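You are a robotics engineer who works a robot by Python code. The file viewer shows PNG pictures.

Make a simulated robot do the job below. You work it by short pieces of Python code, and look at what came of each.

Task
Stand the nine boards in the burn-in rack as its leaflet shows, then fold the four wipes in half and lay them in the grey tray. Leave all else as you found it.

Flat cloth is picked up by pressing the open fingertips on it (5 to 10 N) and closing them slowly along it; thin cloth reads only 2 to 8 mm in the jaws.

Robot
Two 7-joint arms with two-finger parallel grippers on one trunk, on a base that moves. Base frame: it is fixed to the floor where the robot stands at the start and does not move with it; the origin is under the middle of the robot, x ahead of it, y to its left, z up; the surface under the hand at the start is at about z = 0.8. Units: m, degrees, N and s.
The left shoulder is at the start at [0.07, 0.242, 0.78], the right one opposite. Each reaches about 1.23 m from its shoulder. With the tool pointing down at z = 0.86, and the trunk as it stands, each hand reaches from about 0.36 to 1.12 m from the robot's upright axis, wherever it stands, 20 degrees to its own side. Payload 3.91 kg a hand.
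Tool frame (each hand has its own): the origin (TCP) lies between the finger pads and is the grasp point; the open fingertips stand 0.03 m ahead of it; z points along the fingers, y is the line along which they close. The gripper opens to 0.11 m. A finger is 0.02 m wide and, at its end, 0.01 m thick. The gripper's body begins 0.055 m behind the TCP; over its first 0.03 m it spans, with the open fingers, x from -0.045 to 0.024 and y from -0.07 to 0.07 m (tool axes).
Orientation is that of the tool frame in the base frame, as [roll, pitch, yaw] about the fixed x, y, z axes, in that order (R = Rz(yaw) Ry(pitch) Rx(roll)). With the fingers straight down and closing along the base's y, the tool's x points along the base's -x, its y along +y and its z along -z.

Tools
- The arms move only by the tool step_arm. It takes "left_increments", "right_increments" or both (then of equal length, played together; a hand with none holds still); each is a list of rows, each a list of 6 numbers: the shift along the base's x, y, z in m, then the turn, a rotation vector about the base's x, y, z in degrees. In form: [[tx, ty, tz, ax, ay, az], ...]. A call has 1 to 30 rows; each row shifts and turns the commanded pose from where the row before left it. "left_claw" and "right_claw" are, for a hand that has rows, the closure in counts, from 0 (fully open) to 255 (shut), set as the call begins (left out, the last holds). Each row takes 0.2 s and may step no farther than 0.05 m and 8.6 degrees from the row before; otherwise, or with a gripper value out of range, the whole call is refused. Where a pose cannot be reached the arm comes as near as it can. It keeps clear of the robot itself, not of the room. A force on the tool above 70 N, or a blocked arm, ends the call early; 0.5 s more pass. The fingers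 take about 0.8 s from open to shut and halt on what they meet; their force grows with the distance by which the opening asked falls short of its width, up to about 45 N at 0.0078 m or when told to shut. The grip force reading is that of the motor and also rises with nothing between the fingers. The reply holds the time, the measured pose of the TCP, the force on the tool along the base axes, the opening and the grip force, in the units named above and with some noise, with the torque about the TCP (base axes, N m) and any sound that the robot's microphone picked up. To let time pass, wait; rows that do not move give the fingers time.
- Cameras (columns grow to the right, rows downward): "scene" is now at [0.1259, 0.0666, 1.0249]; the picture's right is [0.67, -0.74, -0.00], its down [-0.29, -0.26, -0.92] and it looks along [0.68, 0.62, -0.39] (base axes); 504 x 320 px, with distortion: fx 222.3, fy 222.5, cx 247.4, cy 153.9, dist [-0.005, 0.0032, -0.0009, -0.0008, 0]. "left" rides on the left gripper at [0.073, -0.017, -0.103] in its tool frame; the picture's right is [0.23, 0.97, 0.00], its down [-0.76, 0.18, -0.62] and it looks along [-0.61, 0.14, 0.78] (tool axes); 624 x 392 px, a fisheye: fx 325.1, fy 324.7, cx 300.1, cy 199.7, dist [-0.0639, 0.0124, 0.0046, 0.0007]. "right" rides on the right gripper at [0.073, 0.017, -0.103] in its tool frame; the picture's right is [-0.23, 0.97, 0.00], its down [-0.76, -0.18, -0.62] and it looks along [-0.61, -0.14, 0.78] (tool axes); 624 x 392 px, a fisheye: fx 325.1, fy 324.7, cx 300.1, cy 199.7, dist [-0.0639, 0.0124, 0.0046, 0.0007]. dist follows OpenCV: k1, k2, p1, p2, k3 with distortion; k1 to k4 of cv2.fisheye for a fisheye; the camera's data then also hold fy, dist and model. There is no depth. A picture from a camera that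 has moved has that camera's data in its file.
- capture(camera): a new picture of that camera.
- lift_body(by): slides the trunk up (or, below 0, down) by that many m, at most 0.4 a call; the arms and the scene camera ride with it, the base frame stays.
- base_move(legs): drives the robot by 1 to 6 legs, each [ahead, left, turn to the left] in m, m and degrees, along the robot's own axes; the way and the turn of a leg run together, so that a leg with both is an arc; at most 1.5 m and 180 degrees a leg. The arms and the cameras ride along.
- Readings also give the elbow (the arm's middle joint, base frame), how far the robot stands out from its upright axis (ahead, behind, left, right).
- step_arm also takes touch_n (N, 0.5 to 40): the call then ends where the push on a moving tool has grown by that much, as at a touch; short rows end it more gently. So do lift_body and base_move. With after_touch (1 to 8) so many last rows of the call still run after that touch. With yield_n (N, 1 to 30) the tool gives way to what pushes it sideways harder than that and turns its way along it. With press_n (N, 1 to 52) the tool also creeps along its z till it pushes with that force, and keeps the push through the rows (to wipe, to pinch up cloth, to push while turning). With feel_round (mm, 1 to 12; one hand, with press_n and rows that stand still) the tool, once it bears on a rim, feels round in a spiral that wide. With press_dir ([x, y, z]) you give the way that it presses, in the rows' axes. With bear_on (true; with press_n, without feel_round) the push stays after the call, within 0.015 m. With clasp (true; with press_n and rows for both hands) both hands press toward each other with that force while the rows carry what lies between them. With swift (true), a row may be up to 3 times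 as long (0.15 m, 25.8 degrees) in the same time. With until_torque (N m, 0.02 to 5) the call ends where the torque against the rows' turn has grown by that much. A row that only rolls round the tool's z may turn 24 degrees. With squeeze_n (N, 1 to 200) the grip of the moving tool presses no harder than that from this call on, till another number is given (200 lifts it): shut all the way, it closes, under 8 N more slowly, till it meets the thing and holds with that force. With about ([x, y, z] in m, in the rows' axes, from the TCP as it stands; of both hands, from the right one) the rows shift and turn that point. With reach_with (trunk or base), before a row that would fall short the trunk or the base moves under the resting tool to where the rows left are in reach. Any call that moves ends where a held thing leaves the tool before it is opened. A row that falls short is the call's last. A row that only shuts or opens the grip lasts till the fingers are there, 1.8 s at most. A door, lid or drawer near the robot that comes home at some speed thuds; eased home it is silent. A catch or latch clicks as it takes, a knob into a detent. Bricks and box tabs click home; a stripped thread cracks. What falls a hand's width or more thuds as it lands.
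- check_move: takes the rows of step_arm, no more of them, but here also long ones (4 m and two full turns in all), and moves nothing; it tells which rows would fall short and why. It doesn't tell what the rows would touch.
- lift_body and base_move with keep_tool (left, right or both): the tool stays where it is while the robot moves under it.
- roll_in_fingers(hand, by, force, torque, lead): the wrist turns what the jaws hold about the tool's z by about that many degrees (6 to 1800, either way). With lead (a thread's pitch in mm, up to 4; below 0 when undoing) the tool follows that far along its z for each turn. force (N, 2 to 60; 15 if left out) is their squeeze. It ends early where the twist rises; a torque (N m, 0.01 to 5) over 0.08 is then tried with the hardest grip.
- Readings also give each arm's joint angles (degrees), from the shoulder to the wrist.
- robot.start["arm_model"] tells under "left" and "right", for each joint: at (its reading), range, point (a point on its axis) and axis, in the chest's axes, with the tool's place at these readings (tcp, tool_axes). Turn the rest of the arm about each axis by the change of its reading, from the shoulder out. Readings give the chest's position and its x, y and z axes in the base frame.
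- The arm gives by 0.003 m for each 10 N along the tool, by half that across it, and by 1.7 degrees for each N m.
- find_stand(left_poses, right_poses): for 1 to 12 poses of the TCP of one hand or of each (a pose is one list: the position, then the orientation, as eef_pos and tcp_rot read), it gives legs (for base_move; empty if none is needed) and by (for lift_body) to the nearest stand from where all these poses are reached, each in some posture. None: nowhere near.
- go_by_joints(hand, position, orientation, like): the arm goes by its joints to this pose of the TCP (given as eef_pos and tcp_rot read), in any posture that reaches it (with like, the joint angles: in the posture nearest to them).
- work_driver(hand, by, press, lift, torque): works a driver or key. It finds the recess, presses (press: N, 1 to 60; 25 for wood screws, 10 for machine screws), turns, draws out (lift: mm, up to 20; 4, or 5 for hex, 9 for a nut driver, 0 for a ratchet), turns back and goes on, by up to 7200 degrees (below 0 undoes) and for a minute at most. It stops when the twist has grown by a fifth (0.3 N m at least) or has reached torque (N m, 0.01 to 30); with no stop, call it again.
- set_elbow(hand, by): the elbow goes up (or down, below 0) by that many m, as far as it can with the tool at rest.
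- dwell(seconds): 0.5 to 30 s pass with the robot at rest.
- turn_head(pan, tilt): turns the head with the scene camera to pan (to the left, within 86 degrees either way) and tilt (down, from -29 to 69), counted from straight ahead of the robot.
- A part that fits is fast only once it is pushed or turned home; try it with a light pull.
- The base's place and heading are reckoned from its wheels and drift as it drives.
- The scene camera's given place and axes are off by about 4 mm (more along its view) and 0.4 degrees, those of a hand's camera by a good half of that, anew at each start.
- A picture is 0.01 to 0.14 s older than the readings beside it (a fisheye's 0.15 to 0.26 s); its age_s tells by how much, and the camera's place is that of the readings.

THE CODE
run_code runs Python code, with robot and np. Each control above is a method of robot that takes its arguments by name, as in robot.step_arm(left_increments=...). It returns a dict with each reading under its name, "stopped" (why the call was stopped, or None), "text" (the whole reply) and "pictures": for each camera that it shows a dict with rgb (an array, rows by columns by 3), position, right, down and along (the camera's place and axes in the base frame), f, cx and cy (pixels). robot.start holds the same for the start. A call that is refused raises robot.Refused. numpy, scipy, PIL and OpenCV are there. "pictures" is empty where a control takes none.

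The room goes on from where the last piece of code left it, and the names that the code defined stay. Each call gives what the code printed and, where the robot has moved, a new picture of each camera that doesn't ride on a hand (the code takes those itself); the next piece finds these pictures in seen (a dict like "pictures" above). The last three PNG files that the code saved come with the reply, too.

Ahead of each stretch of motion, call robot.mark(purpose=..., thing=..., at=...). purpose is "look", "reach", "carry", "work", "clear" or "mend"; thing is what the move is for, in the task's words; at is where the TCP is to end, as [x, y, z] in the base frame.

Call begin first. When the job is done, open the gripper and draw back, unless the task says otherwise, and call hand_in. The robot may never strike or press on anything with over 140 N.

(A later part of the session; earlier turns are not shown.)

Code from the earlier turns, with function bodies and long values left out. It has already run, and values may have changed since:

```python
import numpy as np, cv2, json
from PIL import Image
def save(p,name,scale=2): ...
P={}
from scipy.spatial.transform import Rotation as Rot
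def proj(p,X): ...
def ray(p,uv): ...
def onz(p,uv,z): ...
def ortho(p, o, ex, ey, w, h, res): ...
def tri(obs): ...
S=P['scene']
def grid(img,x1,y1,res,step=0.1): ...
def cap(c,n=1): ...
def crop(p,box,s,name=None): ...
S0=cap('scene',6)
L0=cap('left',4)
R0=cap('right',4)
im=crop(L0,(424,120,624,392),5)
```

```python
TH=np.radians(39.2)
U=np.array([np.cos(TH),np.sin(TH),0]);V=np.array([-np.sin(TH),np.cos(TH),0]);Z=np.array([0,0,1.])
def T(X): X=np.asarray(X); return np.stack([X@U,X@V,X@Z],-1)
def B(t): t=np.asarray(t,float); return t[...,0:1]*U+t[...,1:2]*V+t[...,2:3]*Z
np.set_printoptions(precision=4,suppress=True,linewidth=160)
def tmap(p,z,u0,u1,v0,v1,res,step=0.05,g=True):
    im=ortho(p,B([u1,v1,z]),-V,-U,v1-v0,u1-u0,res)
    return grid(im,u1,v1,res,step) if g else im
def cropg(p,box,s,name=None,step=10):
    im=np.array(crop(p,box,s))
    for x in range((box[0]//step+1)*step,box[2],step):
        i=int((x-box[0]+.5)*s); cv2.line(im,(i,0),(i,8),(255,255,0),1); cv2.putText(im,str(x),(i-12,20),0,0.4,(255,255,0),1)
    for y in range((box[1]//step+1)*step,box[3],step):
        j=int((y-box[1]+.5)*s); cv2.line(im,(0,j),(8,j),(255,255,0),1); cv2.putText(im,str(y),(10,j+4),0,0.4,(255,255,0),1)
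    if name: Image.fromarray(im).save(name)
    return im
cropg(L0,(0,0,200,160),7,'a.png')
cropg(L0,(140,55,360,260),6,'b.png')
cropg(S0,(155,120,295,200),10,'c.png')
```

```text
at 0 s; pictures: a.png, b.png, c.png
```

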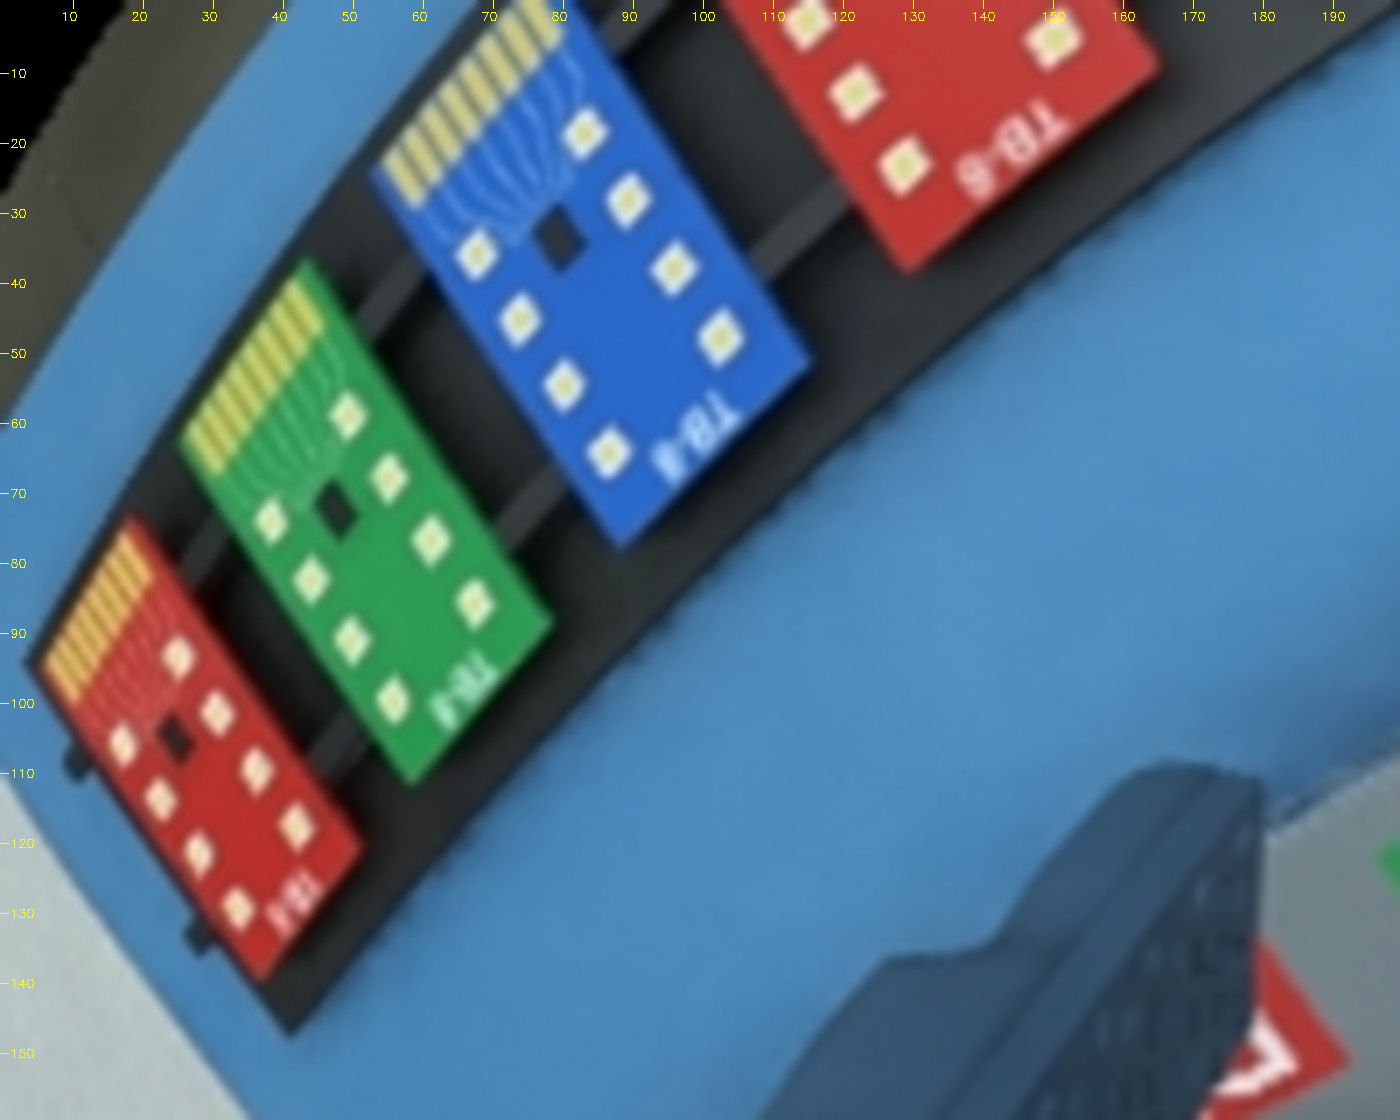

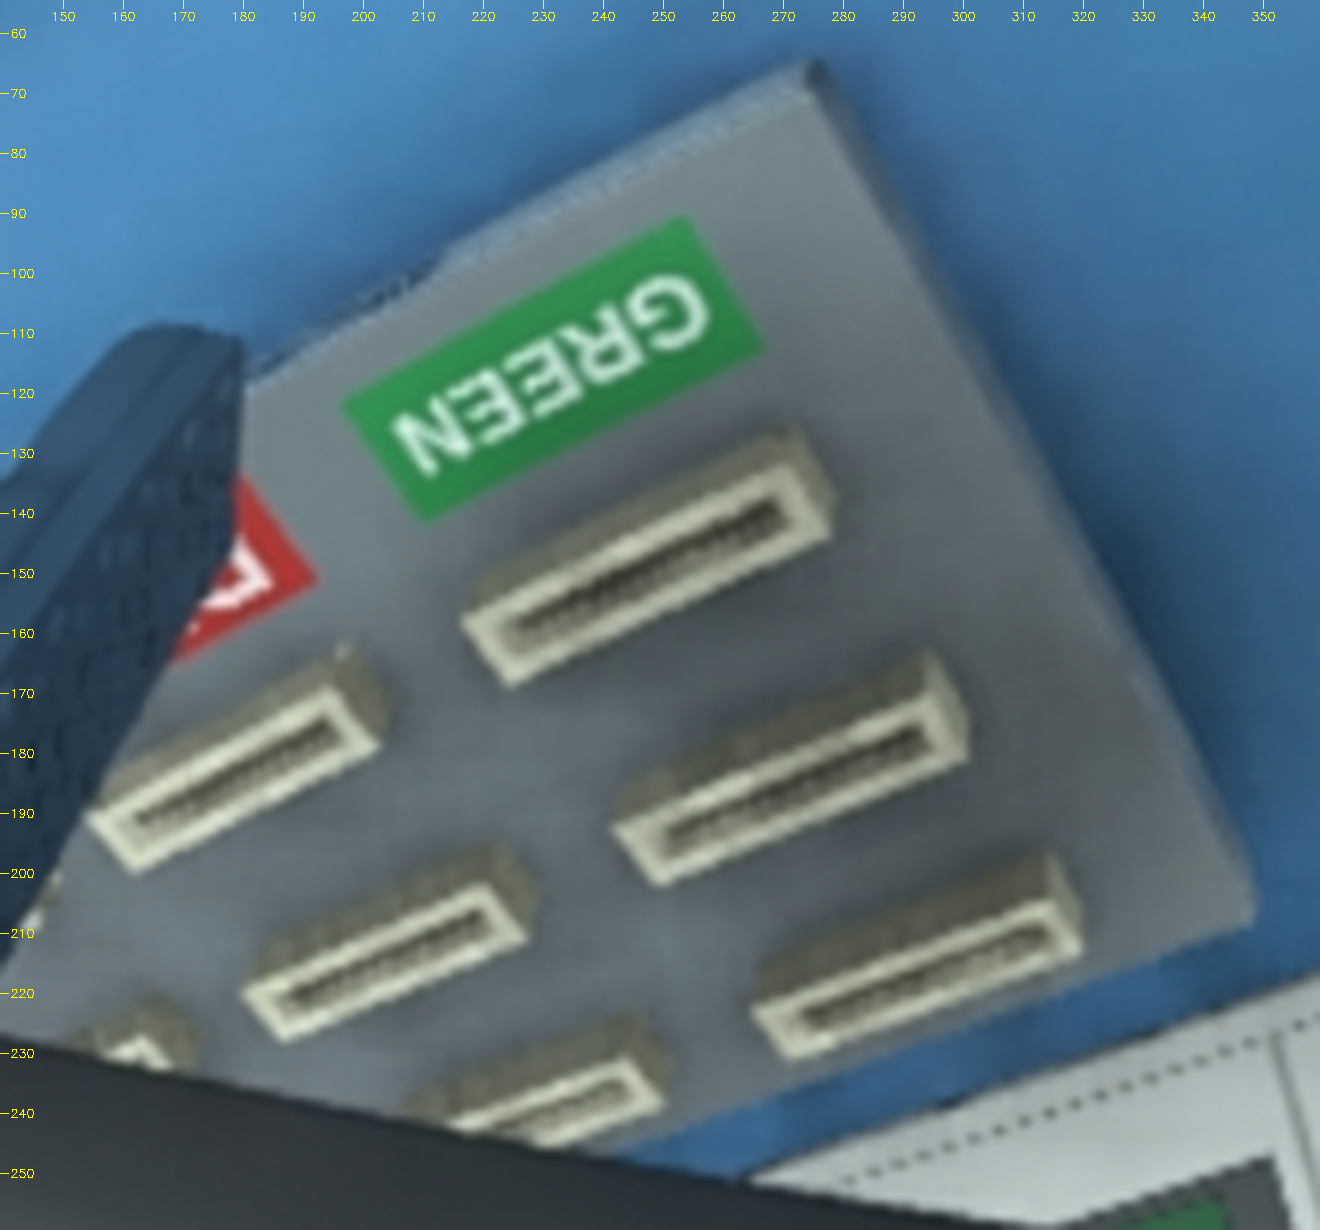

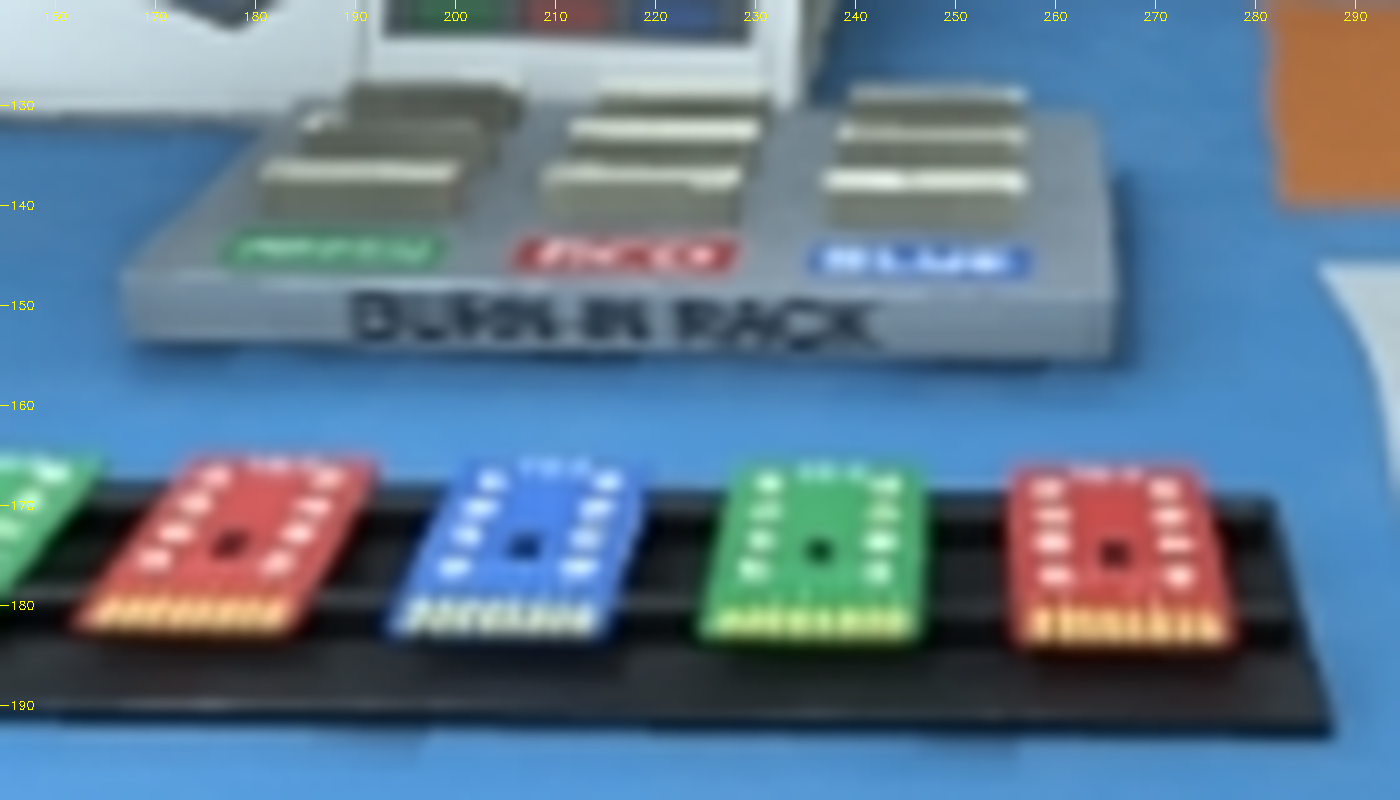

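```python
def px(box,s,x,y): return [box[0]+x/s-0.5,box[1]+y/s-0.5]
a=lambda x,y:(L0,px((0,0),7,x,y)); b=lambda x,y:(L0,px((140,55),6,x,y)); c=lambda x,y:(S0,px((155,120),10,x,y))
pts={'chipR':[a(175,738),c(1114,553)],'chipG':[a(335,510),c(820,550)],'chipB':[a(559,238),c(525,547)],
'G fl':[a(308,256),c(697,636)],'G fr':[a(178,440),c(921,638)],'G bl':[a(554,622),c(738,462)],'G br':[a(411,786),c(930,464)],
'R fl':[a(130,514),c(1012,643)],'R br':[a(262,982),c(1198,467)],
'mat br':[a(290,1036),c(1274,498)],
'rack fl top':[b(806,88),c(122,270)],
'sock G0 fl':[b(787,461),c(259,181)],'sock G0 fr':[b(461,621),c(455,181)],
'sock R0 fl':[b(331,686),c(541,184)],'sock R0 fr':[b(86,818),c(740,186)],
'label fl':[b(686,213),c(217,267)],'label fr':[b(339,405),c(440,268)],
'sock R1 fl':[b(484,881),c(568,138)],'sock R1 fr':[b(240,993),c(757,139)]}
for k,o in pts.items():
    X,e=tri(o); print(k,T(X),e)
AM=robot.start['arm_model']
def fk(h,q,full=False):
    m=AM[h]; R=np.eye(3); t=np.zeros(3); pts=[];axs=[]
    for i in range(7):
        a_=np.array(m['axis'][i]);a_=a_/np.linalg.norm(a_); p=np.array(m['point'][i])
        pts.append(R@p+t); axs.append(R@a_)
        Ri=Rot.from_rotvec(a_*np.radians(q[i]-m['at'][i])).as_matrix()
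        t=R@(p-Ri@p)+t; R=R@Ri
    pos=R@np.array(m['tcp'])+t; Rt=R@np.array(m['tool_axes']).T
    return (pos,Rt,np.array(pts),np.array(axs)) if full else (pos,Rt)
for h in AM:
    pos,Rt,pp,ax=fk(h,np.zeros(7),True); print(h,pos,'\n',Rt,'\n',pp,'\n',ax)
```

```text
chipR [ 0.524  -0.047   0.8208] [array([ 1.8, -3.3]), array([ 1.4, -1.6])]
chipG [0.5221 0.0097 0.8208] [array([ 2.2, -3.9]), array([ 1.6, -1.5])]
chipB [0.5201 0.0667 0.8207] [array([ 2.6, -4.6]), array([ 1.9, -1.3])]
G fl [0.4907 0.0289 0.8194] [array([ 2.3, -4.2]), array([ 1.9, -1.5])]
G fr [ 0.4919 -0.0114  0.8195] [array([ 2. , -3.6]), array([ 1.6, -1.6])]
G bl [0.56   0.0312 0.8203] [array([ 1.9, -3.5]), array([ 1.3, -1.2])]
G br [ 0.5612 -0.0092  0.8205] [array([ 1.8, -3.3]), array([ 1.2, -1.3])]
R fl [ 0.4922 -0.0283  0.8193] [array([ 2.2, -4. ]), array([ 1.8, -1.8])]
R br [ 0.5634 -0.0653  0.8202] [array([ 1.6, -2.9]), array([ 1.1, -1.4])]
mat br [ 0.5724 -0.0827  0.8087] [array([ 1.4, -2.8]), array([ 1.1, -1.4])]
rack fl top [0.6413 0.1929 0.8284] [array([ 3. , -4.6]), array([ 1.6, -0.7])]
sock G0 fl [0.6808 0.1704 0.8392] [array([ 3.1, -5.1]), array([ 1.5, -0.9])]
sock G0 fr [0.6813 0.1198 0.8399] [array([ 2.3, -4.2]), array([ 1.1, -1. ])]
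sock R0 fl [0.6811 0.0973 0.8398] [array([ 2.2, -4.2]), array([ 1.1, -1.1])]
sock R0 fr [0.6816 0.0463 0.8398] [array([ 1.7, -3.3]), array([ 0.9, -1. ])]
label fl [0.6491 0.1719 0.827 ] [array([ 3. , -4.9]), array([ 1.6, -0.8])]
label fr [0.6498 0.1168 0.8277] [array([ 2.2, -3.9]), array([ 1.2, -0.9])]
sock R1 fl [0.7191 0.098  0.8402] [array([ 2.1, -4.1]), array([ 1. , -1.1])]
sock R1 fr [0.7207 0.0467 0.8399] [array([ 1.5, -3.1]), array([ 0.8, -1. ])]
left [ 0.0726  0.2441 -1.2279] 
 [[-0.9999  0.0001  0.0061]
 [ 0.      1.      0.0037]
 [-0.0061  0.0037 -1.    ]] 
 [[ 0.0652  0.1531  0.0017]
 [ 0.0652  0.2397  0.002 ]
 [ 0.0662  0.2402 -0.1602]
 [ 0.1056  0.2416 -0.5385]
 [ 0.0694  0.2421 -0.6985]
 [ 0.0714  0.2433 -1.038 ]
 [ 0.0717  0.2436 -1.093 ]] 
 [[ 0.     -1.     -0.0036]
 [ 1.     -0.0001  0.0061]
 [-0.0061 -0.0035  1.    ]
 [-0.     -1.     -0.0036]
 [-0.0062 -0.0036  1.    ]
 [-0.0001 -1.     -0.0037]
 [-0.0061 -0.0037  1.    ]]
right [ 0.0726 -0.2408 -1.2299] 
 [[-0.9999  0.0001  0.006 ]
 [ 0.0001  1.      0.0036]
 [-0.006   0.0036 -1.    ]] 
 [[ 0.0652 -0.1587  0.0005]
 [ 0.0652 -0.2453  0.0002]
 [ 0.0662 -0.2447 -0.1621]
 [ 0.1055 -0.2433 -0.5404]
 [ 0.0694 -0.2427 -0.7004]
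 [ 0.0714 -0.2414 -1.0399]
 [ 0.0718 -0.2412 -1.0949]] 
 [[ 0.     -1.     -0.0036]
 [-1.      0.     -0.006 ]
 [ 0.006   0.0037 -1.    ]
 [-0.0001 -1.     -0.0036]
 [ 0.006   0.0036 -1.    ]
 [-0.0001 -1.     -0.0036]
 [ 0.006   0.0036 -1.    ]]
at 0 s; pictures: none, as the robot has not moved
```

```python
from scipy.optimize import least_squares
def Rtool(phi,yaw=0.,roll=0.):
    # phi: lean of fingers from straight down toward +u; yaw about z relative to the table
    f=np.radians(phi); z=np.sin(f)*U-np.cos(f)*Z; y=V.copy(); x=np.cross(y,z)
    return Rot.from_rotvec(Z*np.radians(yaw)).as_matrix()@Rot.from_rotvec(U*np.radians(roll)).as_matrix()@np.stack([x,y,z],1)
def eul(R): return Rot.from_matrix(R).as_euler('xyz',degrees=True)
def R_of(e): return Rot.from_euler('xyz',e,degrees=True).as_matrix()
def ik(h,pos,R,chest,q0,Rc=np.eye(3),w=0.002):
    rg=np.array(AM[h]['range']); mid=rg.mean(1); half=(rg[:,1]-rg[:,0])/2
    def res(q):
        p,Rt=fk(h,q); p=Rc@p+chest; Rt=Rc@Rt
        return np.r_[(p-pos)*10,Rot.from_matrix(Rt@R.T).as_rotvec()*3,w*10*((q-mid)/half)**3,w*(q-q0)/30]
    s=least_squares(res,np.clip(q0,rg[:,0]+.1,rg[:,1]-.1),bounds=(rg[:,0],rg[:,1]),max_nfev=60)
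    p,Rt,pp,_=fk(h,s.x,True)
    return s.x,np.linalg.norm(s.fun[:6]),Rc@pp[3]+chest
for dz in [0.1,0.25,0.4]:
    ch=np.array([0.0058,0.0028,0.779+dz]); print('dz',dz)
    q=np.array(robot.start['left_joint angles'])
    for nm,t,phi in [('pick',[0.565,-0.047,0.835],-45),('ins',[0.745,0.0,0.905],45),('pick',[0.565,0.18,0.835],-45),('ins',[0.705,0.145,0.905],45),('pick',[0.565,0.41,0.835],-45),('ins',[0.667,0.145,0.905],45)]:
        q,e,el=ik('left',B(t),Rtool(phi),ch,q); print(nm,t,q.round(),round(e,3),T(el))
```

```text
dz 0.1
pick [0.565, -0.047, 0.835] [-27. 114.  28. 127. 152. -84.  77.] 0.0 [0.621  0.4361 1.0749]
ins [0.745, 0.0, 0.905] [ -2. 116.  13. 137.  70. -79.  96.] 0.0 [0.5458 0.4886 1.127 ]
pick [0.565, 0.18, 0.835] [ 31. 119. -37. 131. 147. -97.  57.] 0.0 [0.4336 0.5816 1.1062]
ins [0.705, 0.145, 0.905] [ 48. 117. -33. 144.  71. -77.  82.] 0.0 [0.405  0.6171 1.0553]
pick [0.565, 0.41, 0.835] [  39.  137.  -63.  123.  135. -103.   25.] 0.0 [0.283  0.5856 1.1849]
ins [0.667, 0.145, 0.905] [ 45. 120. -29. 144.  77. -75.  81.] 0.283 [0.386  0.6134 1.0834]
dz 0.25
pick [0.565, -0.047, 0.835] [ 63.  77. -68. 127. 128. -91.  89.] 0.0 [0.6505 0.4512 0.9734]
ins [0.745, 0.0, 0.905] [ 74.  84. -72. 140.  46. -95.  92.] 0.0 [0.6159 0.5002 1.0191]
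pick [0.565, 0.18, 0.835] [ 34. 109. -53. 132. 131. -88.  58.] 0.0 [0.4867 0.5876 1.1675]
ins [0.705, 0.145, 0.905] [ 58. 108. -62. 144.  51. -75.  87.] 0.286 [0.4544 0.6176 1.1209]
pick [0.565, 0.41, 0.835] [ 35. 128. -73. 123. 127. -89.  25.] 0.0 [0.3609 0.595  1.2885]
ins [0.667, 0.145, 0.905] [ 52. 110. -56. 144.  56. -73.  87.] 0.626 [0.4508 0.6144 1.1444]
dz 0.4
pick [0.565, -0.047, 0.835] [ 48.  73. -69. 122. 116. -85.  82.] 0.0 [0.6465 0.4411 1.0672]
ins [0.745, 0.0, 0.905] [ 48.  82. -67. 137.  28. -88.  99.] 0.0 [0.6166 0.4942 1.1191]
pick [0.565, 0.18, 0.835] [ 27. 100. -62. 126. 119. -79.  55.] 0.0 [0.5395 0.5676 1.2429]
ins [0.705, 0.145, 0.905] [ 42. 103. -72. 144.  24. -70. 105.] 0.048 [0.5057 0.5897 1.2572]
pick [0.565, 0.41, 0.835] [ 31. 116. -82. 118. 121. -76.  26.] 0.0 [0.4479 0.5948 1.3607]
ins [0.667, 0.145, 0.905] [  93.  104. -118.  144.   25.  -75.   94.] 0.389 [0.4693 0.6176 1.1597]
at 0 s; pictures: none, as the robot has not moved
```

```python
Rb=Rot.from_rotvec(Z*TH).as_matrix()
poses=[('pick',[0.565,-0.047,0.835],-45),('ins',[0.745,0.0,0.905],45),('pick',[0.565,0.18,0.835],-45),('ins',[0.705,0.145,0.905],45),('pick',[0.565,0.41,0.835],-45),('ins',[0.667,0.145,0.905],45)]
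for bu,bv,dz in [(0,-0.1,0.35),(0,-0.25,0.35),(0.05,-0.25,0.35),(0.05,-0.25,0.5),(0.05,-0.35,0.35),(0.05,-0.25,0.2)]:
    ch=B([bu+0.006,bv+0.003,0.779+dz]); print('base',bu,bv,'dz',dz)
    q=np.array(robot.start['left_joint angles'])
    for nm,t,phi in poses:
        q,e,el=ik('left',B(t),Rtool(phi),ch,q,Rb); print('  ',nm,t,q.round(),round(e,3),T(el).round(2))
print(T(onz(R0,[[0,43],[150,140],[75,92]],0.1)), T(onz(R0,[[90,328],[150,150]],0.8)))
print(T(onz(S0,[[108,130],[235,130],[478,138],[490,128]],0.803)))
```

```text
base 0 -0.1 dz 0.35
   pick [0.565, -0.047, 0.835] [ 81.  34. -98. 107. 123. -94.  72.] 0.0 [0.53 0.42 1.06]
   ins [0.745, 0.0, 0.905] [ 80.  43. -90. 123.  36. -81.  84.] 0.0 [0.49 0.48 1.06]
   pick [0.565, 0.18, 0.835] [  88.   55. -106.  111.  120. -100.   55.] 0.0 [0.41 0.56 1.11]
   ins [0.705, 0.145, 0.905] [ 72.  61. -82. 130.  36. -75.  75.] 0.0 [0.36 0.6  1.05]
   pick [0.565, 0.41, 0.835] [  91.   71. -110.  104.  111. -110.   34.] 0.0 [0.28 0.64 1.13]
   ins [0.667, 0.145, 0.905] [ 71.  63. -81. 135.  35. -77.  77.] 0.0 [0.34 0.61 1.05]
base 0 -0.25 dz 0.35
   pick [0.565, -0.047, 0.835] [  84.   48. -102.  111.  121.  -98.   62.] 0.0 [0.46 0.37 1.09]
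   ins [0.745, 0.0, 0.905] [ 72.  59. -80. 125.  37. -73.  72.] 0.0 [0.37 0.44 1.04]
   pick [0.565, 0.18, 0.835] [  91.   66. -109.  108.  115. -106.   42.] 0.0 [0.32 0.47 1.13]
   ins [0.705, 0.145, 0.905] [ 65.  76. -74. 127.  42. -61.  62.] 0.0 [0.23 0.51 1.07]
   pick [0.565, 0.41, 0.835] [  92.   76. -110.   93.  103. -115.   17.] 0.0 [0.23 0.51 1.13]
   ins [0.667, 0.145, 0.905] [ 63.  79. -74. 132.  40. -61.  64.] 0.0 [0.2  0.52 1.08]
base 0.05 -0.25 dz 0.35
   pick [0.565, -0.047, 0.835] [  82.   51. -100.  118.  120.  -96.   66.] 0.0 [0.48 0.39 1.08]
   ins [0.745, 0.0, 0.905] [ 71.  62. -81. 131.  36. -75.  75.] 0.0 [0.4  0.45 1.05]
   pick [0.565, 0.18, 0.835] [  88.   70. -107.  114.  113. -106.   45.] 0.0 [0.34 0.49 1.12]
   ins [0.705, 0.145, 0.905] [ 63.  80. -73. 133.  40. -61.  65.] 0.0 [0.24 0.52 1.08]
   pick [0.565, 0.41, 0.835] [  91.   81. -110.   99.  102. -115.   19.] 0.0 [0.24 0.52 1.12]
   ins [0.667, 0.145, 0.905] [ 62.  83. -74. 137.  38. -61.  67.] 0.0 [0.21 0.53 1.1 ]
base 0.05 -0.25 dz 0.5
   pick [0.565, -0.047, 0.835] [ 69.  48. -99. 110. 108. -93.  61.] 0.0 [0.48 0.37 1.14]
   ins [0.745, 0.0, 0.905] [ 49.  58. -73. 125.  20. -70.  74.] 0.0 [0.37 0.43 1.09]
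   pick [0.565, 0.18, 0.835] [  70.   66. -101.  106.  104.  -99.   40.] 0.0 [0.36 0.47 1.19]
   ins [0.705, 0.145, 0.905] [ 42.  75. -68. 127.  23. -55.  71.] 0.0 [0.25 0.51 1.16]
   pick [0.565, 0.41, 0.835] [  67.   76.  -97.   92.   96. -104.   16.] 0.0 [0.27 0.51 1.21]
   ins [0.667, 0.145, 0.905] [ 37.  78. -66. 131.  20. -55.  73.] 0.0 [0.22 0.51 1.17]
base 0.05 -0.35 dz 0.35
   pick [0.565, -0.047, 0.835] [  84.   61. -102.  118.  117. -101.   57.] 0.0 [0.42 0.35 1.1 ]
   ins [0.745, 0.0, 0.905] [ 65.  72. -74. 130.  39. -66.  66.] 0.0 [0.31 0.4  1.06]
   pick [0.565, 0.18, 0.835] [  87.   77. -105.  109.  108. -111.   34.] 0.0 [0.28 0.41 1.12]
   ins [0.705, 0.145, 0.905] [ 61.  89. -73. 128.  46. -50.  56.] 0.0 [0.17 0.43 1.12]
   pick [0.565, 0.41, 0.835] [ 102.   82. -122.   89.   97. -115.    6.] 0.0 [0.23 0.42 1.14]
   ins [0.667, 0.145, 0.905] [ 66.  93. -79. 132.  45. -49.  58.] 0.0 [0.14 0.43 1.13]
base 0.05 -0.25 dz 0.2
   pick [0.565, -0.047, 0.835] [-55. 138.  44. 121. 144. -85.  52.] 0.0 [0.48 0.33 1.21]
   ins [0.745, 0.0, 0.905] [-42. 129.  41. 132.  57. -55.  90.] 0.0 [0.38 0.4  1.23]
   pick [0.565, 0.18, 0.835] [-37. 125.  20. 117. 134. -96.  33.] 0.0 [0.34 0.43 1.22]
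   ins [0.705, 0.145, 0.905] [-23. 111.  21. 134.  59. -51.  71.] 0.0 [0.23 0.49 1.16]
   pick [0.565, 0.41, 0.835] [ -25.  124.   -4.  102.  125. -100.    8.] 0.0 [0.28 0.44 1.24]
   ins [0.667, 0.145, 0.905] [-16. 107.  16. 138.  59. -55.  70.] 0.0 [0.2  0.51 1.14]
[[-0.5114 -0.9957  0.1   ]
 [ 0.3605 -1.0059  0.1   ]
 [-0.012  -0.9993  0.1   ]] [[ 0.4661 -1.0222  0.8   ]
 [ 0.4601 -0.492   0.8   ]]
[[ 0.8439  0.4838  0.803 ]
 [ 0.8646  0.0512  0.803 ]
 [ 0.8144 -0.698   0.803 ]
 [ 0.927  -0.8353  0.803 ]]
at 0 s; pictures: none, as the robot has not moved
```

```python
def show(r,hs=('left',)):
    print('stopped:',r['stopped'],'t',r['time'])
    for h in hs:
        if h+'_eef_pos' in r:
            print(h,'T',T(r[h+'_eef_pos']),'rot',r[h+'_tcp_rot'],'F',T(r[h+'_wrist_force']).round(1),'M',T(r[h+'_moment']).round(2),'w',r[h+'_width'],'gf',r[h+'_gripper_force'],'q',r[h+'_joint angles'],'el',T(r[h+'_elbow']).round(2))
    for l in r['text'].split('\n'):
        if not any(l.startswith(k) for k in ('left_','right_','time','trunk','stands','chest','head','robot x')): print('  |',l)
robot.mark(purpose='look',thing='leaflet',at=[0.386,0.5745,1.16])
r=robot.lift_body(by=0.2); show(r); print(r['text'])
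S1=cap('scene',8); L1=cap('left',4); R1=cap('right',4)
save(S1,'a.png',3); save(L1,'b.png'); save(R1,'c.png')
```

```text
stopped: None t 3.0
left T [0.6636 0.2018 1.1551] rot [-179.7, -0.1, 180.0] F [-1.  -0.6 -0.6] M [-0.03  0.01  0.01] w 0.1104 gf 0.1 q [39.0, 125.6, -13.7, 120.3, 129.1, -99.5, 17.2] el [0.36 0.59 1.24]
time: 3.0
left_eef_pos: [0.3867, 0.5758, 1.1551]
left_tcp_rot: [-179.7, -0.1, 180.0]
left_wrist_force: [-0.4, -1.1, -0.6]
left_moment: [-0.03, -0.01, 0.01]
left_width: 0.1104
left_gripper_force: 0.1
left_joint angles: [39.0, 125.6, -13.7, 120.3, 129.1, -99.5, 17.2]
left_elbow: [-0.0945, 0.6863, 1.2432]
right_eef_pos: [0.6379, 0.0649, 1.1458]
right_tcp_rot: [-179.9, -0.1, -179.9]
right_wrist_force: [-0.4, -0.3, -0.6]
right_moment: [-0.03, -0.05, 0.0]
right_width: 0.1101
right_gripper_force: 0.0
right_joint angles: [103.4, 18.7, -65.7, 99.1, -71.5, 115.1, -92.7]
right_elbow: [0.5745, -0.3821, 1.1146]
trunk travel left (down, up): [-0.425, 0.515]
robot x, y, heading: [-0.0001, -0.0022, -0.1]
stands out: [0.698, 0.27, 0.787, 0.465]
chest position: [0.0062, 0.004, 0.9796]
chest axes: [[1.0, 0.0, -0.0064], [0.0, 1.0, -0.0038], [0.0064, 0.0038, 1.0]]
head pan, tilt: [42.1, 22.7]
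at 3 s; pictures: scene, a.png, b.png, c.png
```

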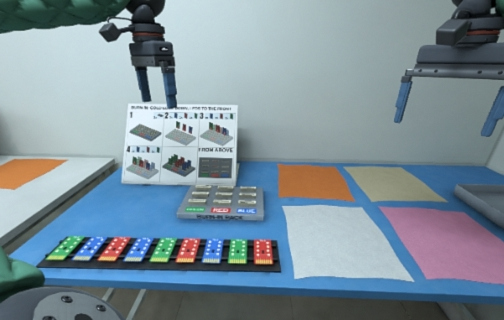

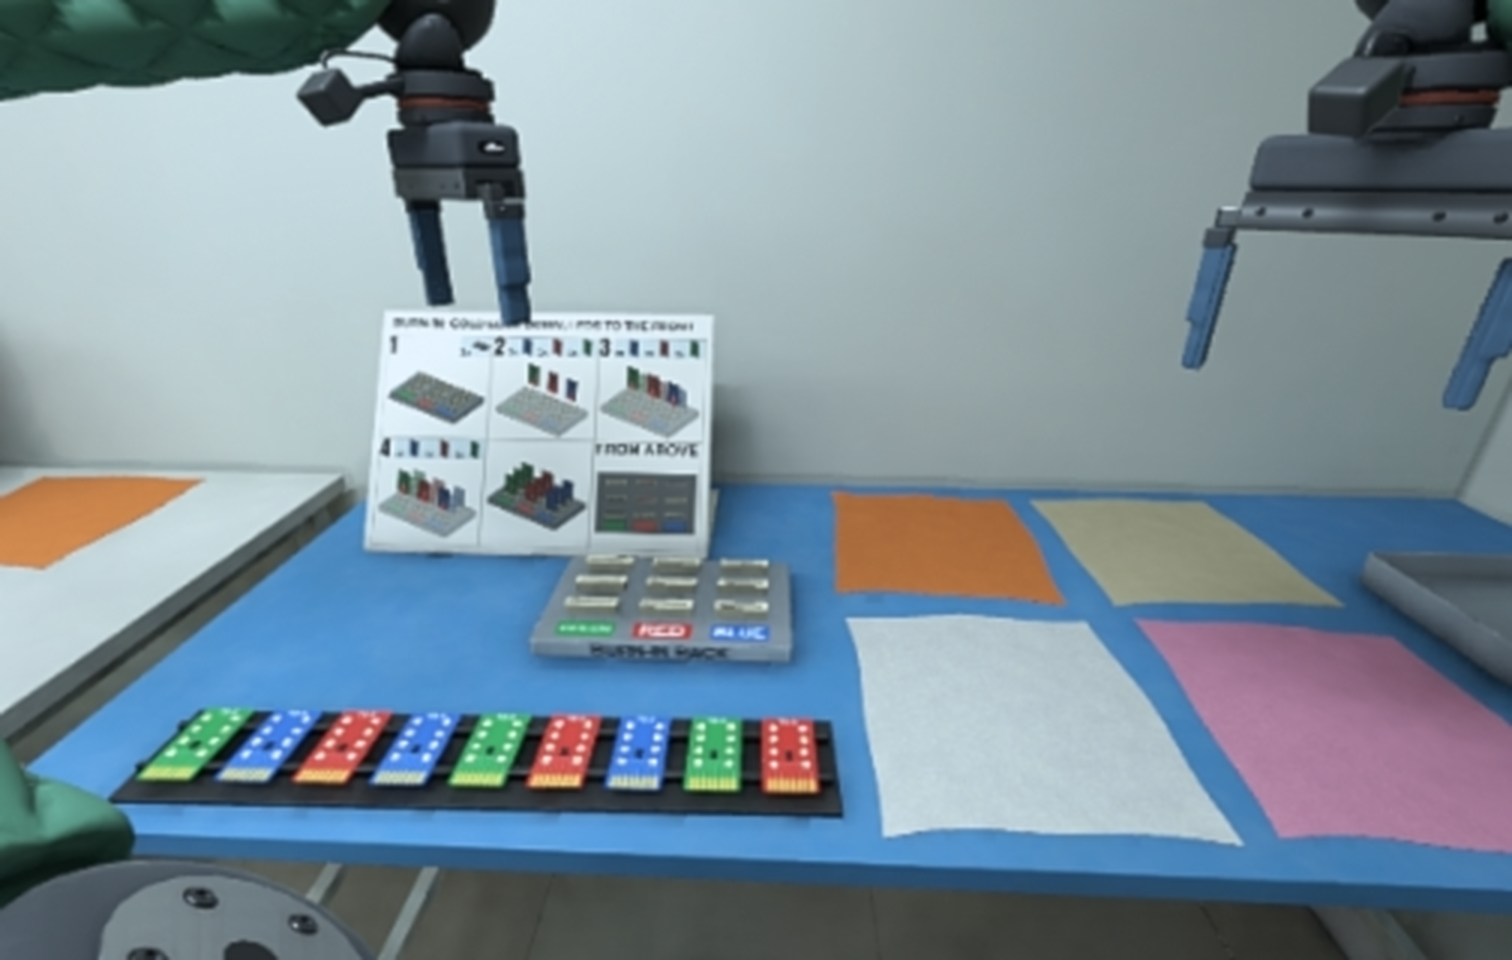

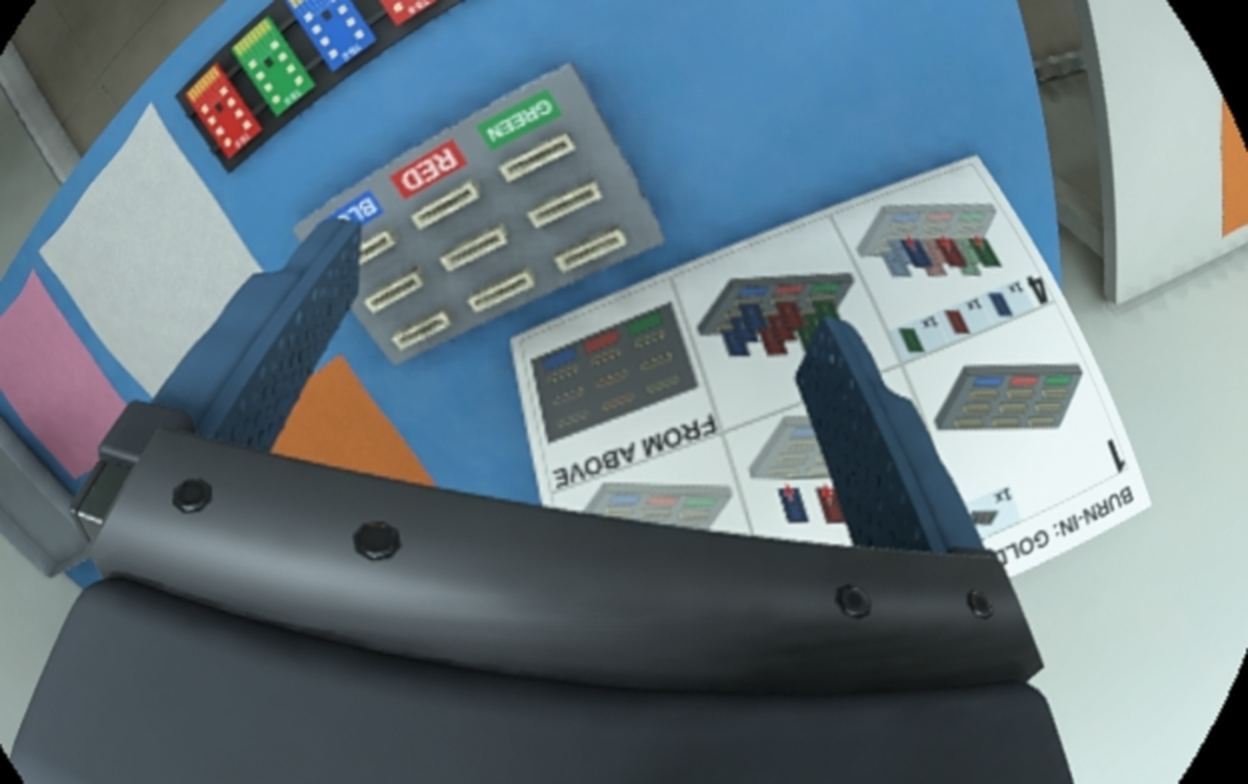

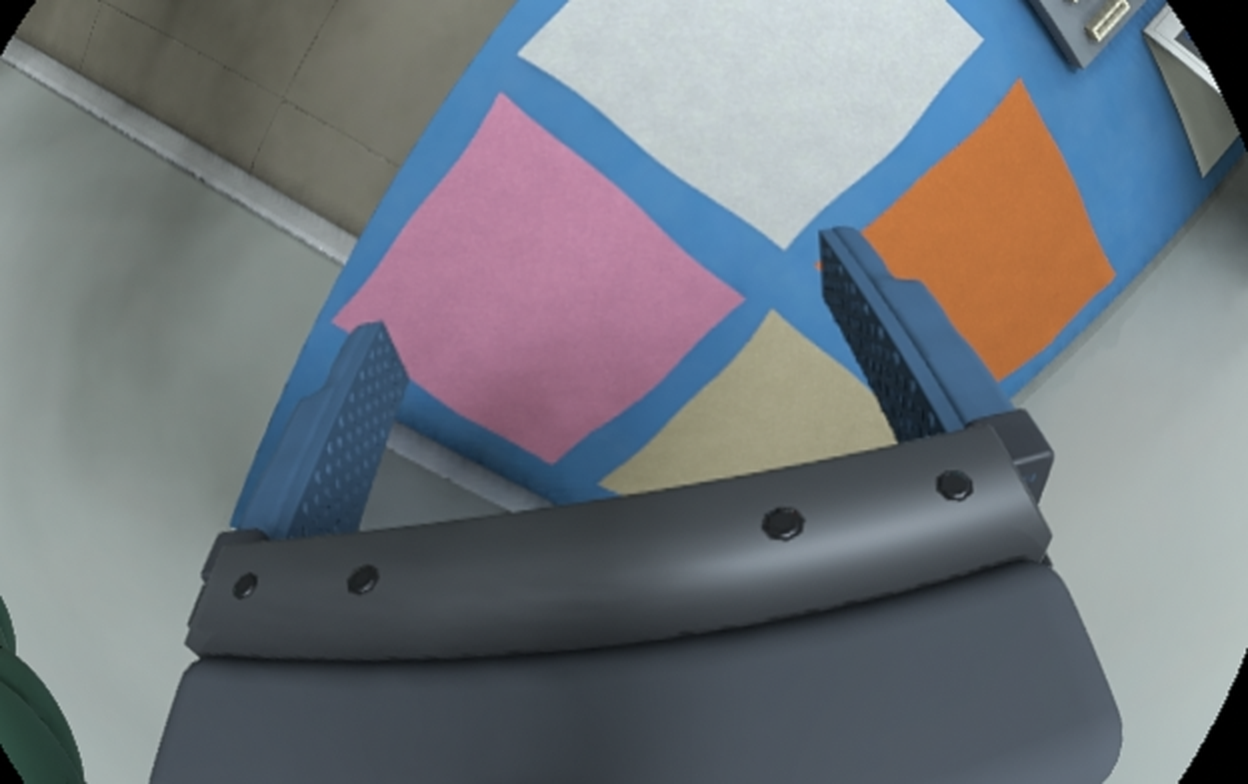

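```python
crop(S1,(115,98,245,190),9,'c.png')
robot.mark(purpose='reach',thing='boards',at=B([0.416,0.475,1.405]).tolist())
r=robot.lift_body(by=0.25); show(r)
L2=cap('left',3); R2=cap('right',3); S2=cap('scene',3)
# arc leg: net displacement wanted in base frame
d=B([0.03,-0.1,0])[:2]; a_=TH
M=np.array([[np.sin(a_),-(1-np.cos(a_))],[1-np.cos(a_),np.sin(a_)]])/a_
leg=np.linalg.solve(M,d); print(leg)
r=robot.base_move(legs=[[float(leg[0]),float(leg[1]),39.3]]); show(r,('left','right')); print(r['robot x, y, heading'],T(r['chest position']))
r=robot.turn_head(pan=0,tilt=45); show(r)
S3=cap('scene',6); L3=cap('left',3); R3=cap('right',3)
save(S3,'a.png',3); save(L3,'b.png')
```

```text
stopped: None t 6.7
left T [0.6634 0.2014 1.4057] rot [-179.8, -0.2, 180.0] F [ 0.3 -0.3  0.4] M [ 0.02 -0.01 -0.03] w 0.1104 gf 0.1 q [39.2, 125.7, -13.8, 120.5, 129.2, -99.6, 17.2] el [0.36 0.59 1.49]
[ 0.063  -0.0858]
stopped: None t 9.0
left T [0.4089 0.4801 1.4057] rot [-179.9, -0.1, -140.2] F [0.7 0.7 0.6] M [ 0.    0.02 -0.02] w 0.1104 gf 0.0 q [39.1, 125.7, -13.7, 120.5, 129.2, -99.6, 17.2] el [-0.07  0.59  1.49]
right T [ 0.6666 -0.0289  1.3961] rot [-179.9, -0.1, -140.3] F [-0.7 -0.2  1.1] M [ 0.02 -0.03  0.03] w 0.1101 gf 0.1 q [103.5, 18.8, -65.7, 99.4, -71.3, 115.2, -92.5] el [ 0.61 -0.48  1.37]
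[0.0851, -0.0562, 39.8] [ 0.0364 -0.0955  1.2296]
stopped: None t 10.5
left T [0.4111 0.4811 1.4049] rot [-179.9, -0.1, -140.2] F [ 1.3  0.1 -0.3] M [-0.    0.01  0.02] w 0.1104 gf 0.0 q [39.1, 125.7, -13.7, 120.5, 129.2, -99.6, 17.2] el [-0.07  0.59  1.49]
at 11 s; pictures: scene, c.png, a.png, b.png
```

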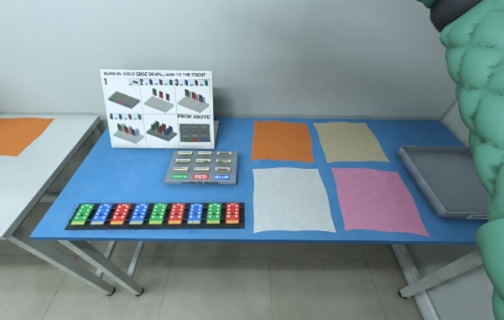

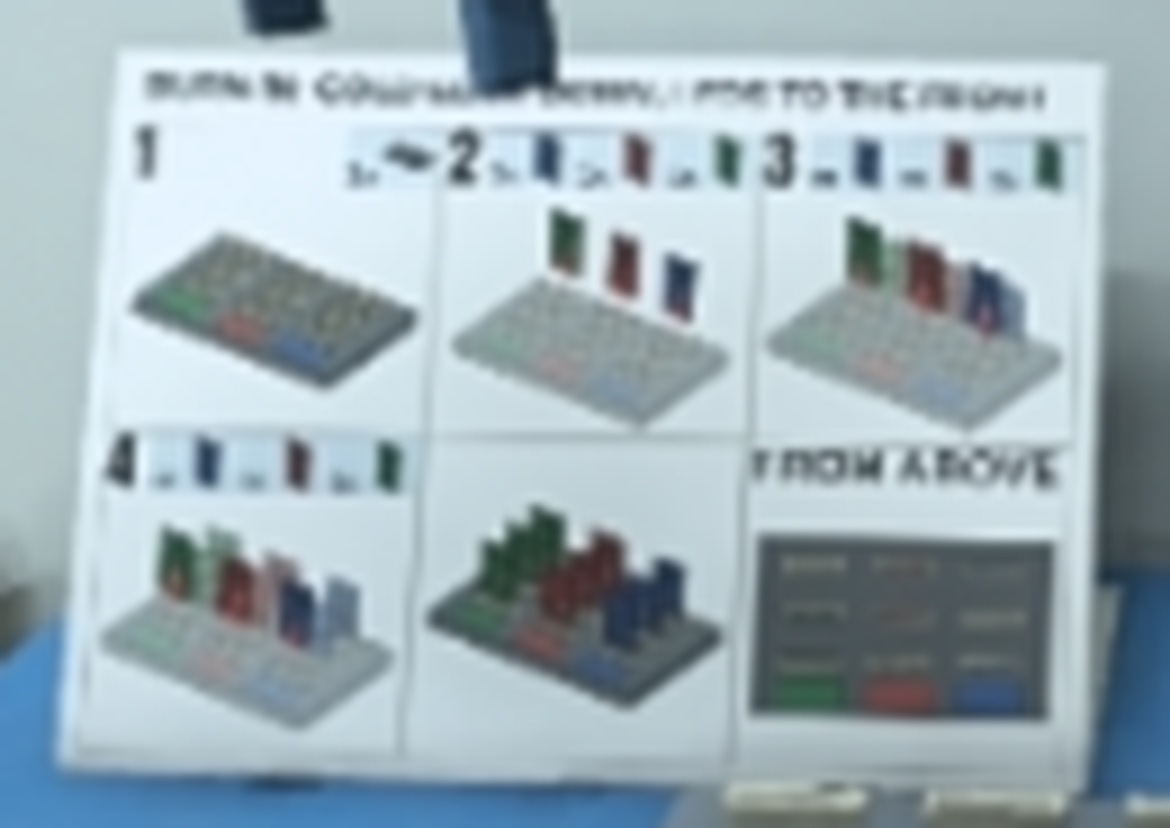

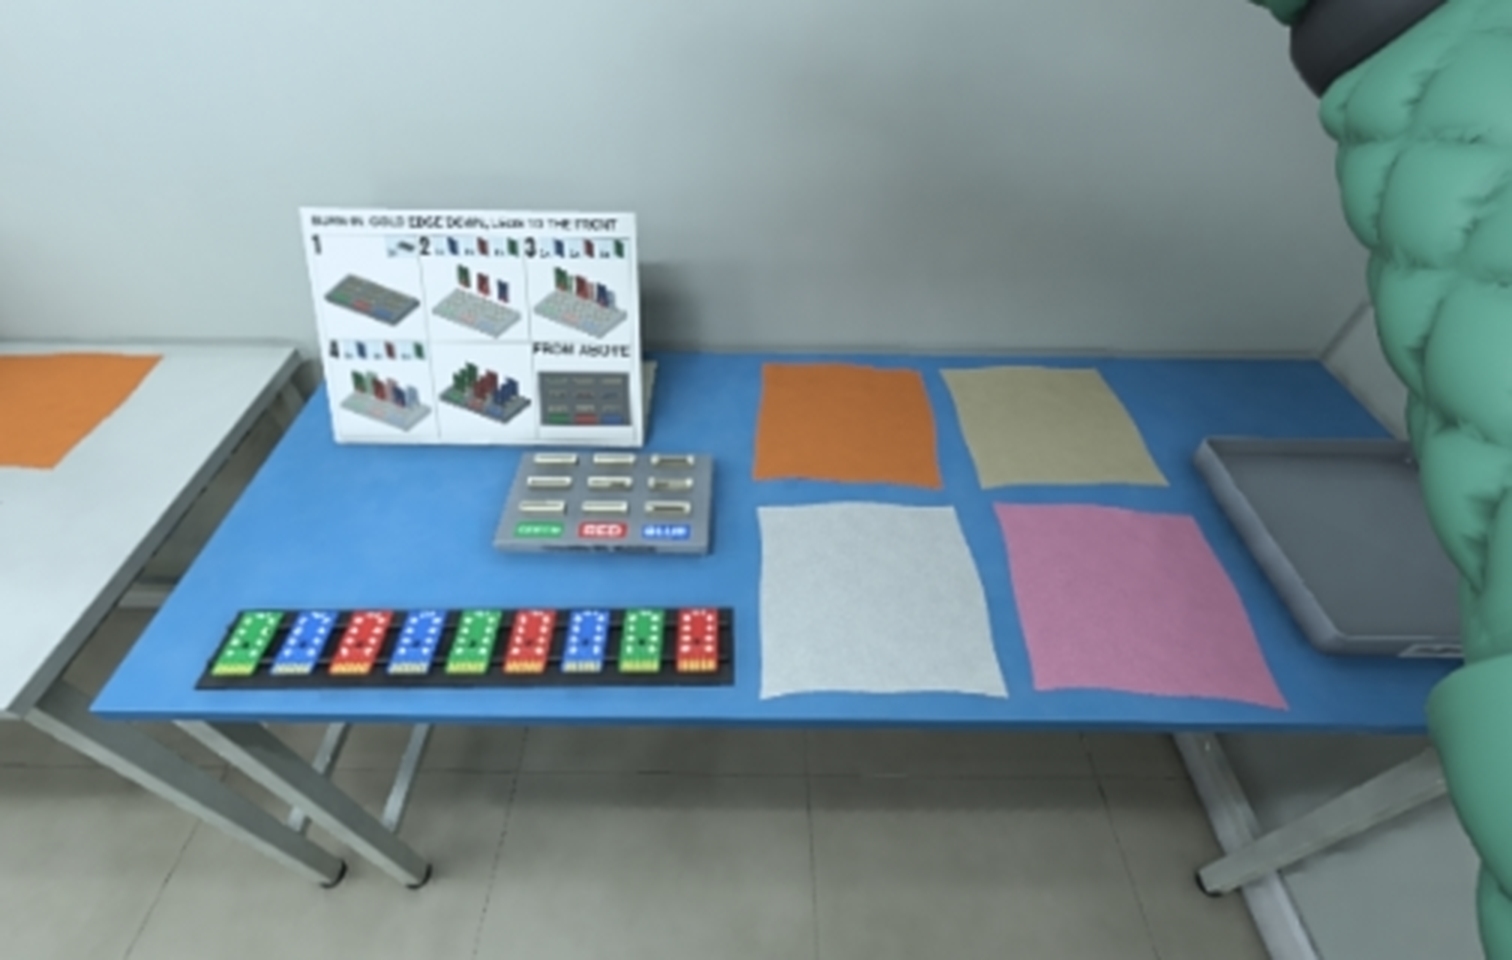

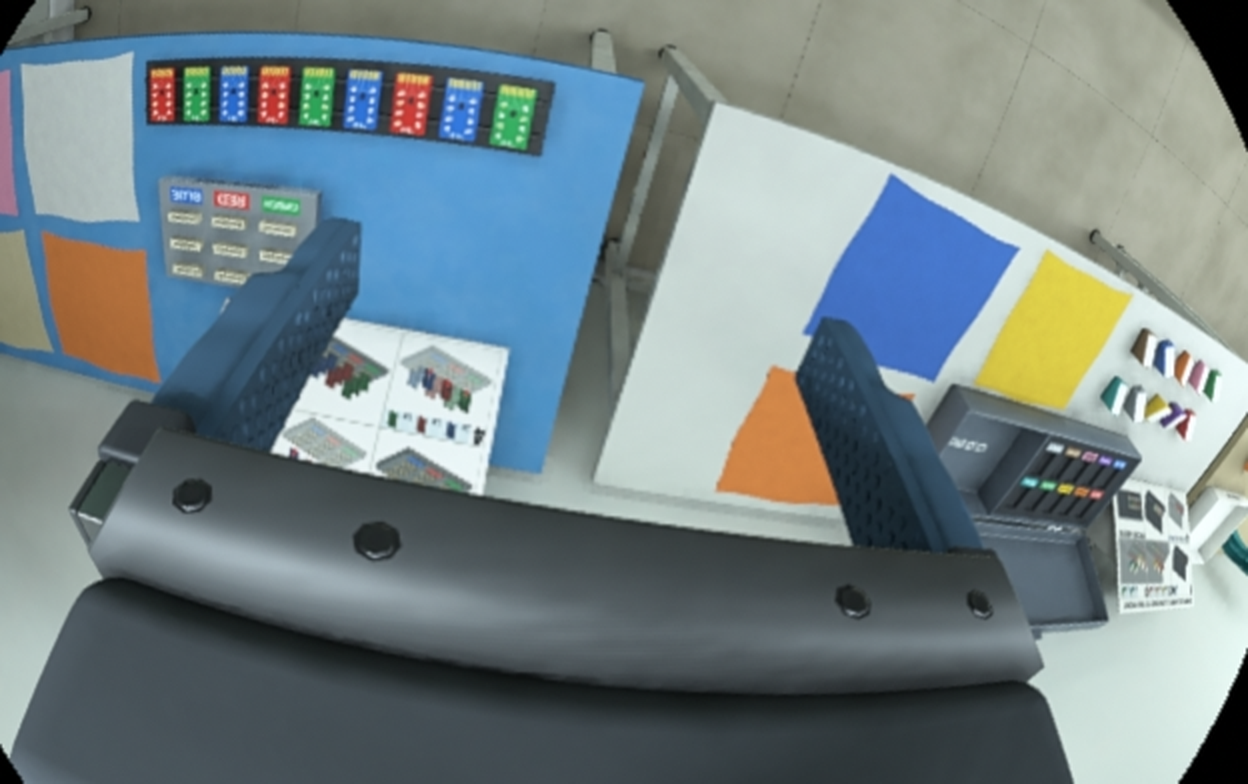

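```python
from scipy.interpolate import PchipInterpolator
ST={}
def upd(r):
    for k,v in r.items():
        if k not in('pictures',): ST[k]=v
    return r
upd(r)
def pose(h): return np.array(ST[h+'_eef_pos']),R_of(ST[h+'_tcp_rot'])
def path(p0,R0,wps,vmax=0.04,wmax=7.0,n=None,ease=True):
    ps=np.array([p0]+[w[0] for w in wps]); rv=np.array([np.zeros(3)]+[Rot.from_matrix(w[1]@R0.T).as_rotvec() for w in wps])
    seg=np.maximum(np.linalg.norm(np.diff(ps,axis=0),axis=1)/vmax,np.degrees(np.linalg.norm(np.diff(rv,axis=0),axis=1))/wmax)+1e-6
    s=np.r_[0,np.cumsum(seg)]
    # interpolate in the table's axes so that heights stay monotone between waypoints
    f=PchipInterpolator(s,np.c_[T(ps),rv]) if len(s)>2 else (lambda x:np.c_[T(ps),rv][0]+np.outer(x/s[-1],np.c_[T(ps),rv][1]-np.c_[T(ps),rv][0]))
    N=n or max(1,int(np.ceil(s[-1]))+(2 if ease else 0))
    while True:
        w=np.ones(N)
        if ease and N>=4: w[0]=w[-1]=0.4; w[1]=w[-2]=0.8
        x=np.r_[0,np.cumsum(w)]/w.sum()*s[-1]; Y=f(x); pp=B(Y[:,:3]); RR=Rot.from_rotvec(Y[:,3:])
        rows=np.c_[np.diff(pp,axis=0),np.degrees((RR[1:]*RR[:-1].inv()).as_rotvec())]
        if np.linalg.norm(rows[:,:3],axis=1).max()<0.0495 and np.linalg.norm(rows[:,3:],axis=1).max()<8.5: return rows
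        N+=1
def plan(h,wps,**k):
    p0,R0=pose(h); return path(p0,R0,wps,**k)
def run(h,rows,claw=None,**k):
    rows=np.asarray(rows,float)
    for i in range(0,len(rows),30):
        a={h+'_increments':rows[i:i+30].tolist()}
        if claw is not None: a[h+'_claw']=int(claw)
        r=upd(robot.step_arm(**a,**k))
        if r['stopped']: break
    return r
def chk(h,rows):
    r=robot.check_move(**{h+'_increments':np.asarray(rows).tolist()}); print(r['text']); return r
Image.fromarray(tmap(S3,0.805,0.4,1.1,-1.1,0.6,0.00125,0.1)).save('a.png')
Image.fromarray(tmap(L3,0.82,0.45,0.85,-0.15,0.5,0.0005,0.05)).save('b.png')
rows=plan('left',[(B([0.60,0.08,1.06]),Rtool(-15))]); print(len(rows))
chk('left',rows)
p0,R0_=pose('left')
rows2=path(p0,R0_,[(B([0.60,0.08,1.06]),Rtool(-15)),(B([0.546,-0.047,0.84]),Rtool(-42))]); chk('left',rows2);
```

```text
17
every row is in reach
left hand would fall short: row 19, 20, 21, 22, 23 (row 19: joint 1, 2 at its end (1 is at the shoulder); short by 0.015 m and 2.0 degrees; another posture of the arm reaches the last pose; with reach_with the robot looks for a place from which the rows are in reach)
at 11 s; pictures: scene, a.png, b.png
```

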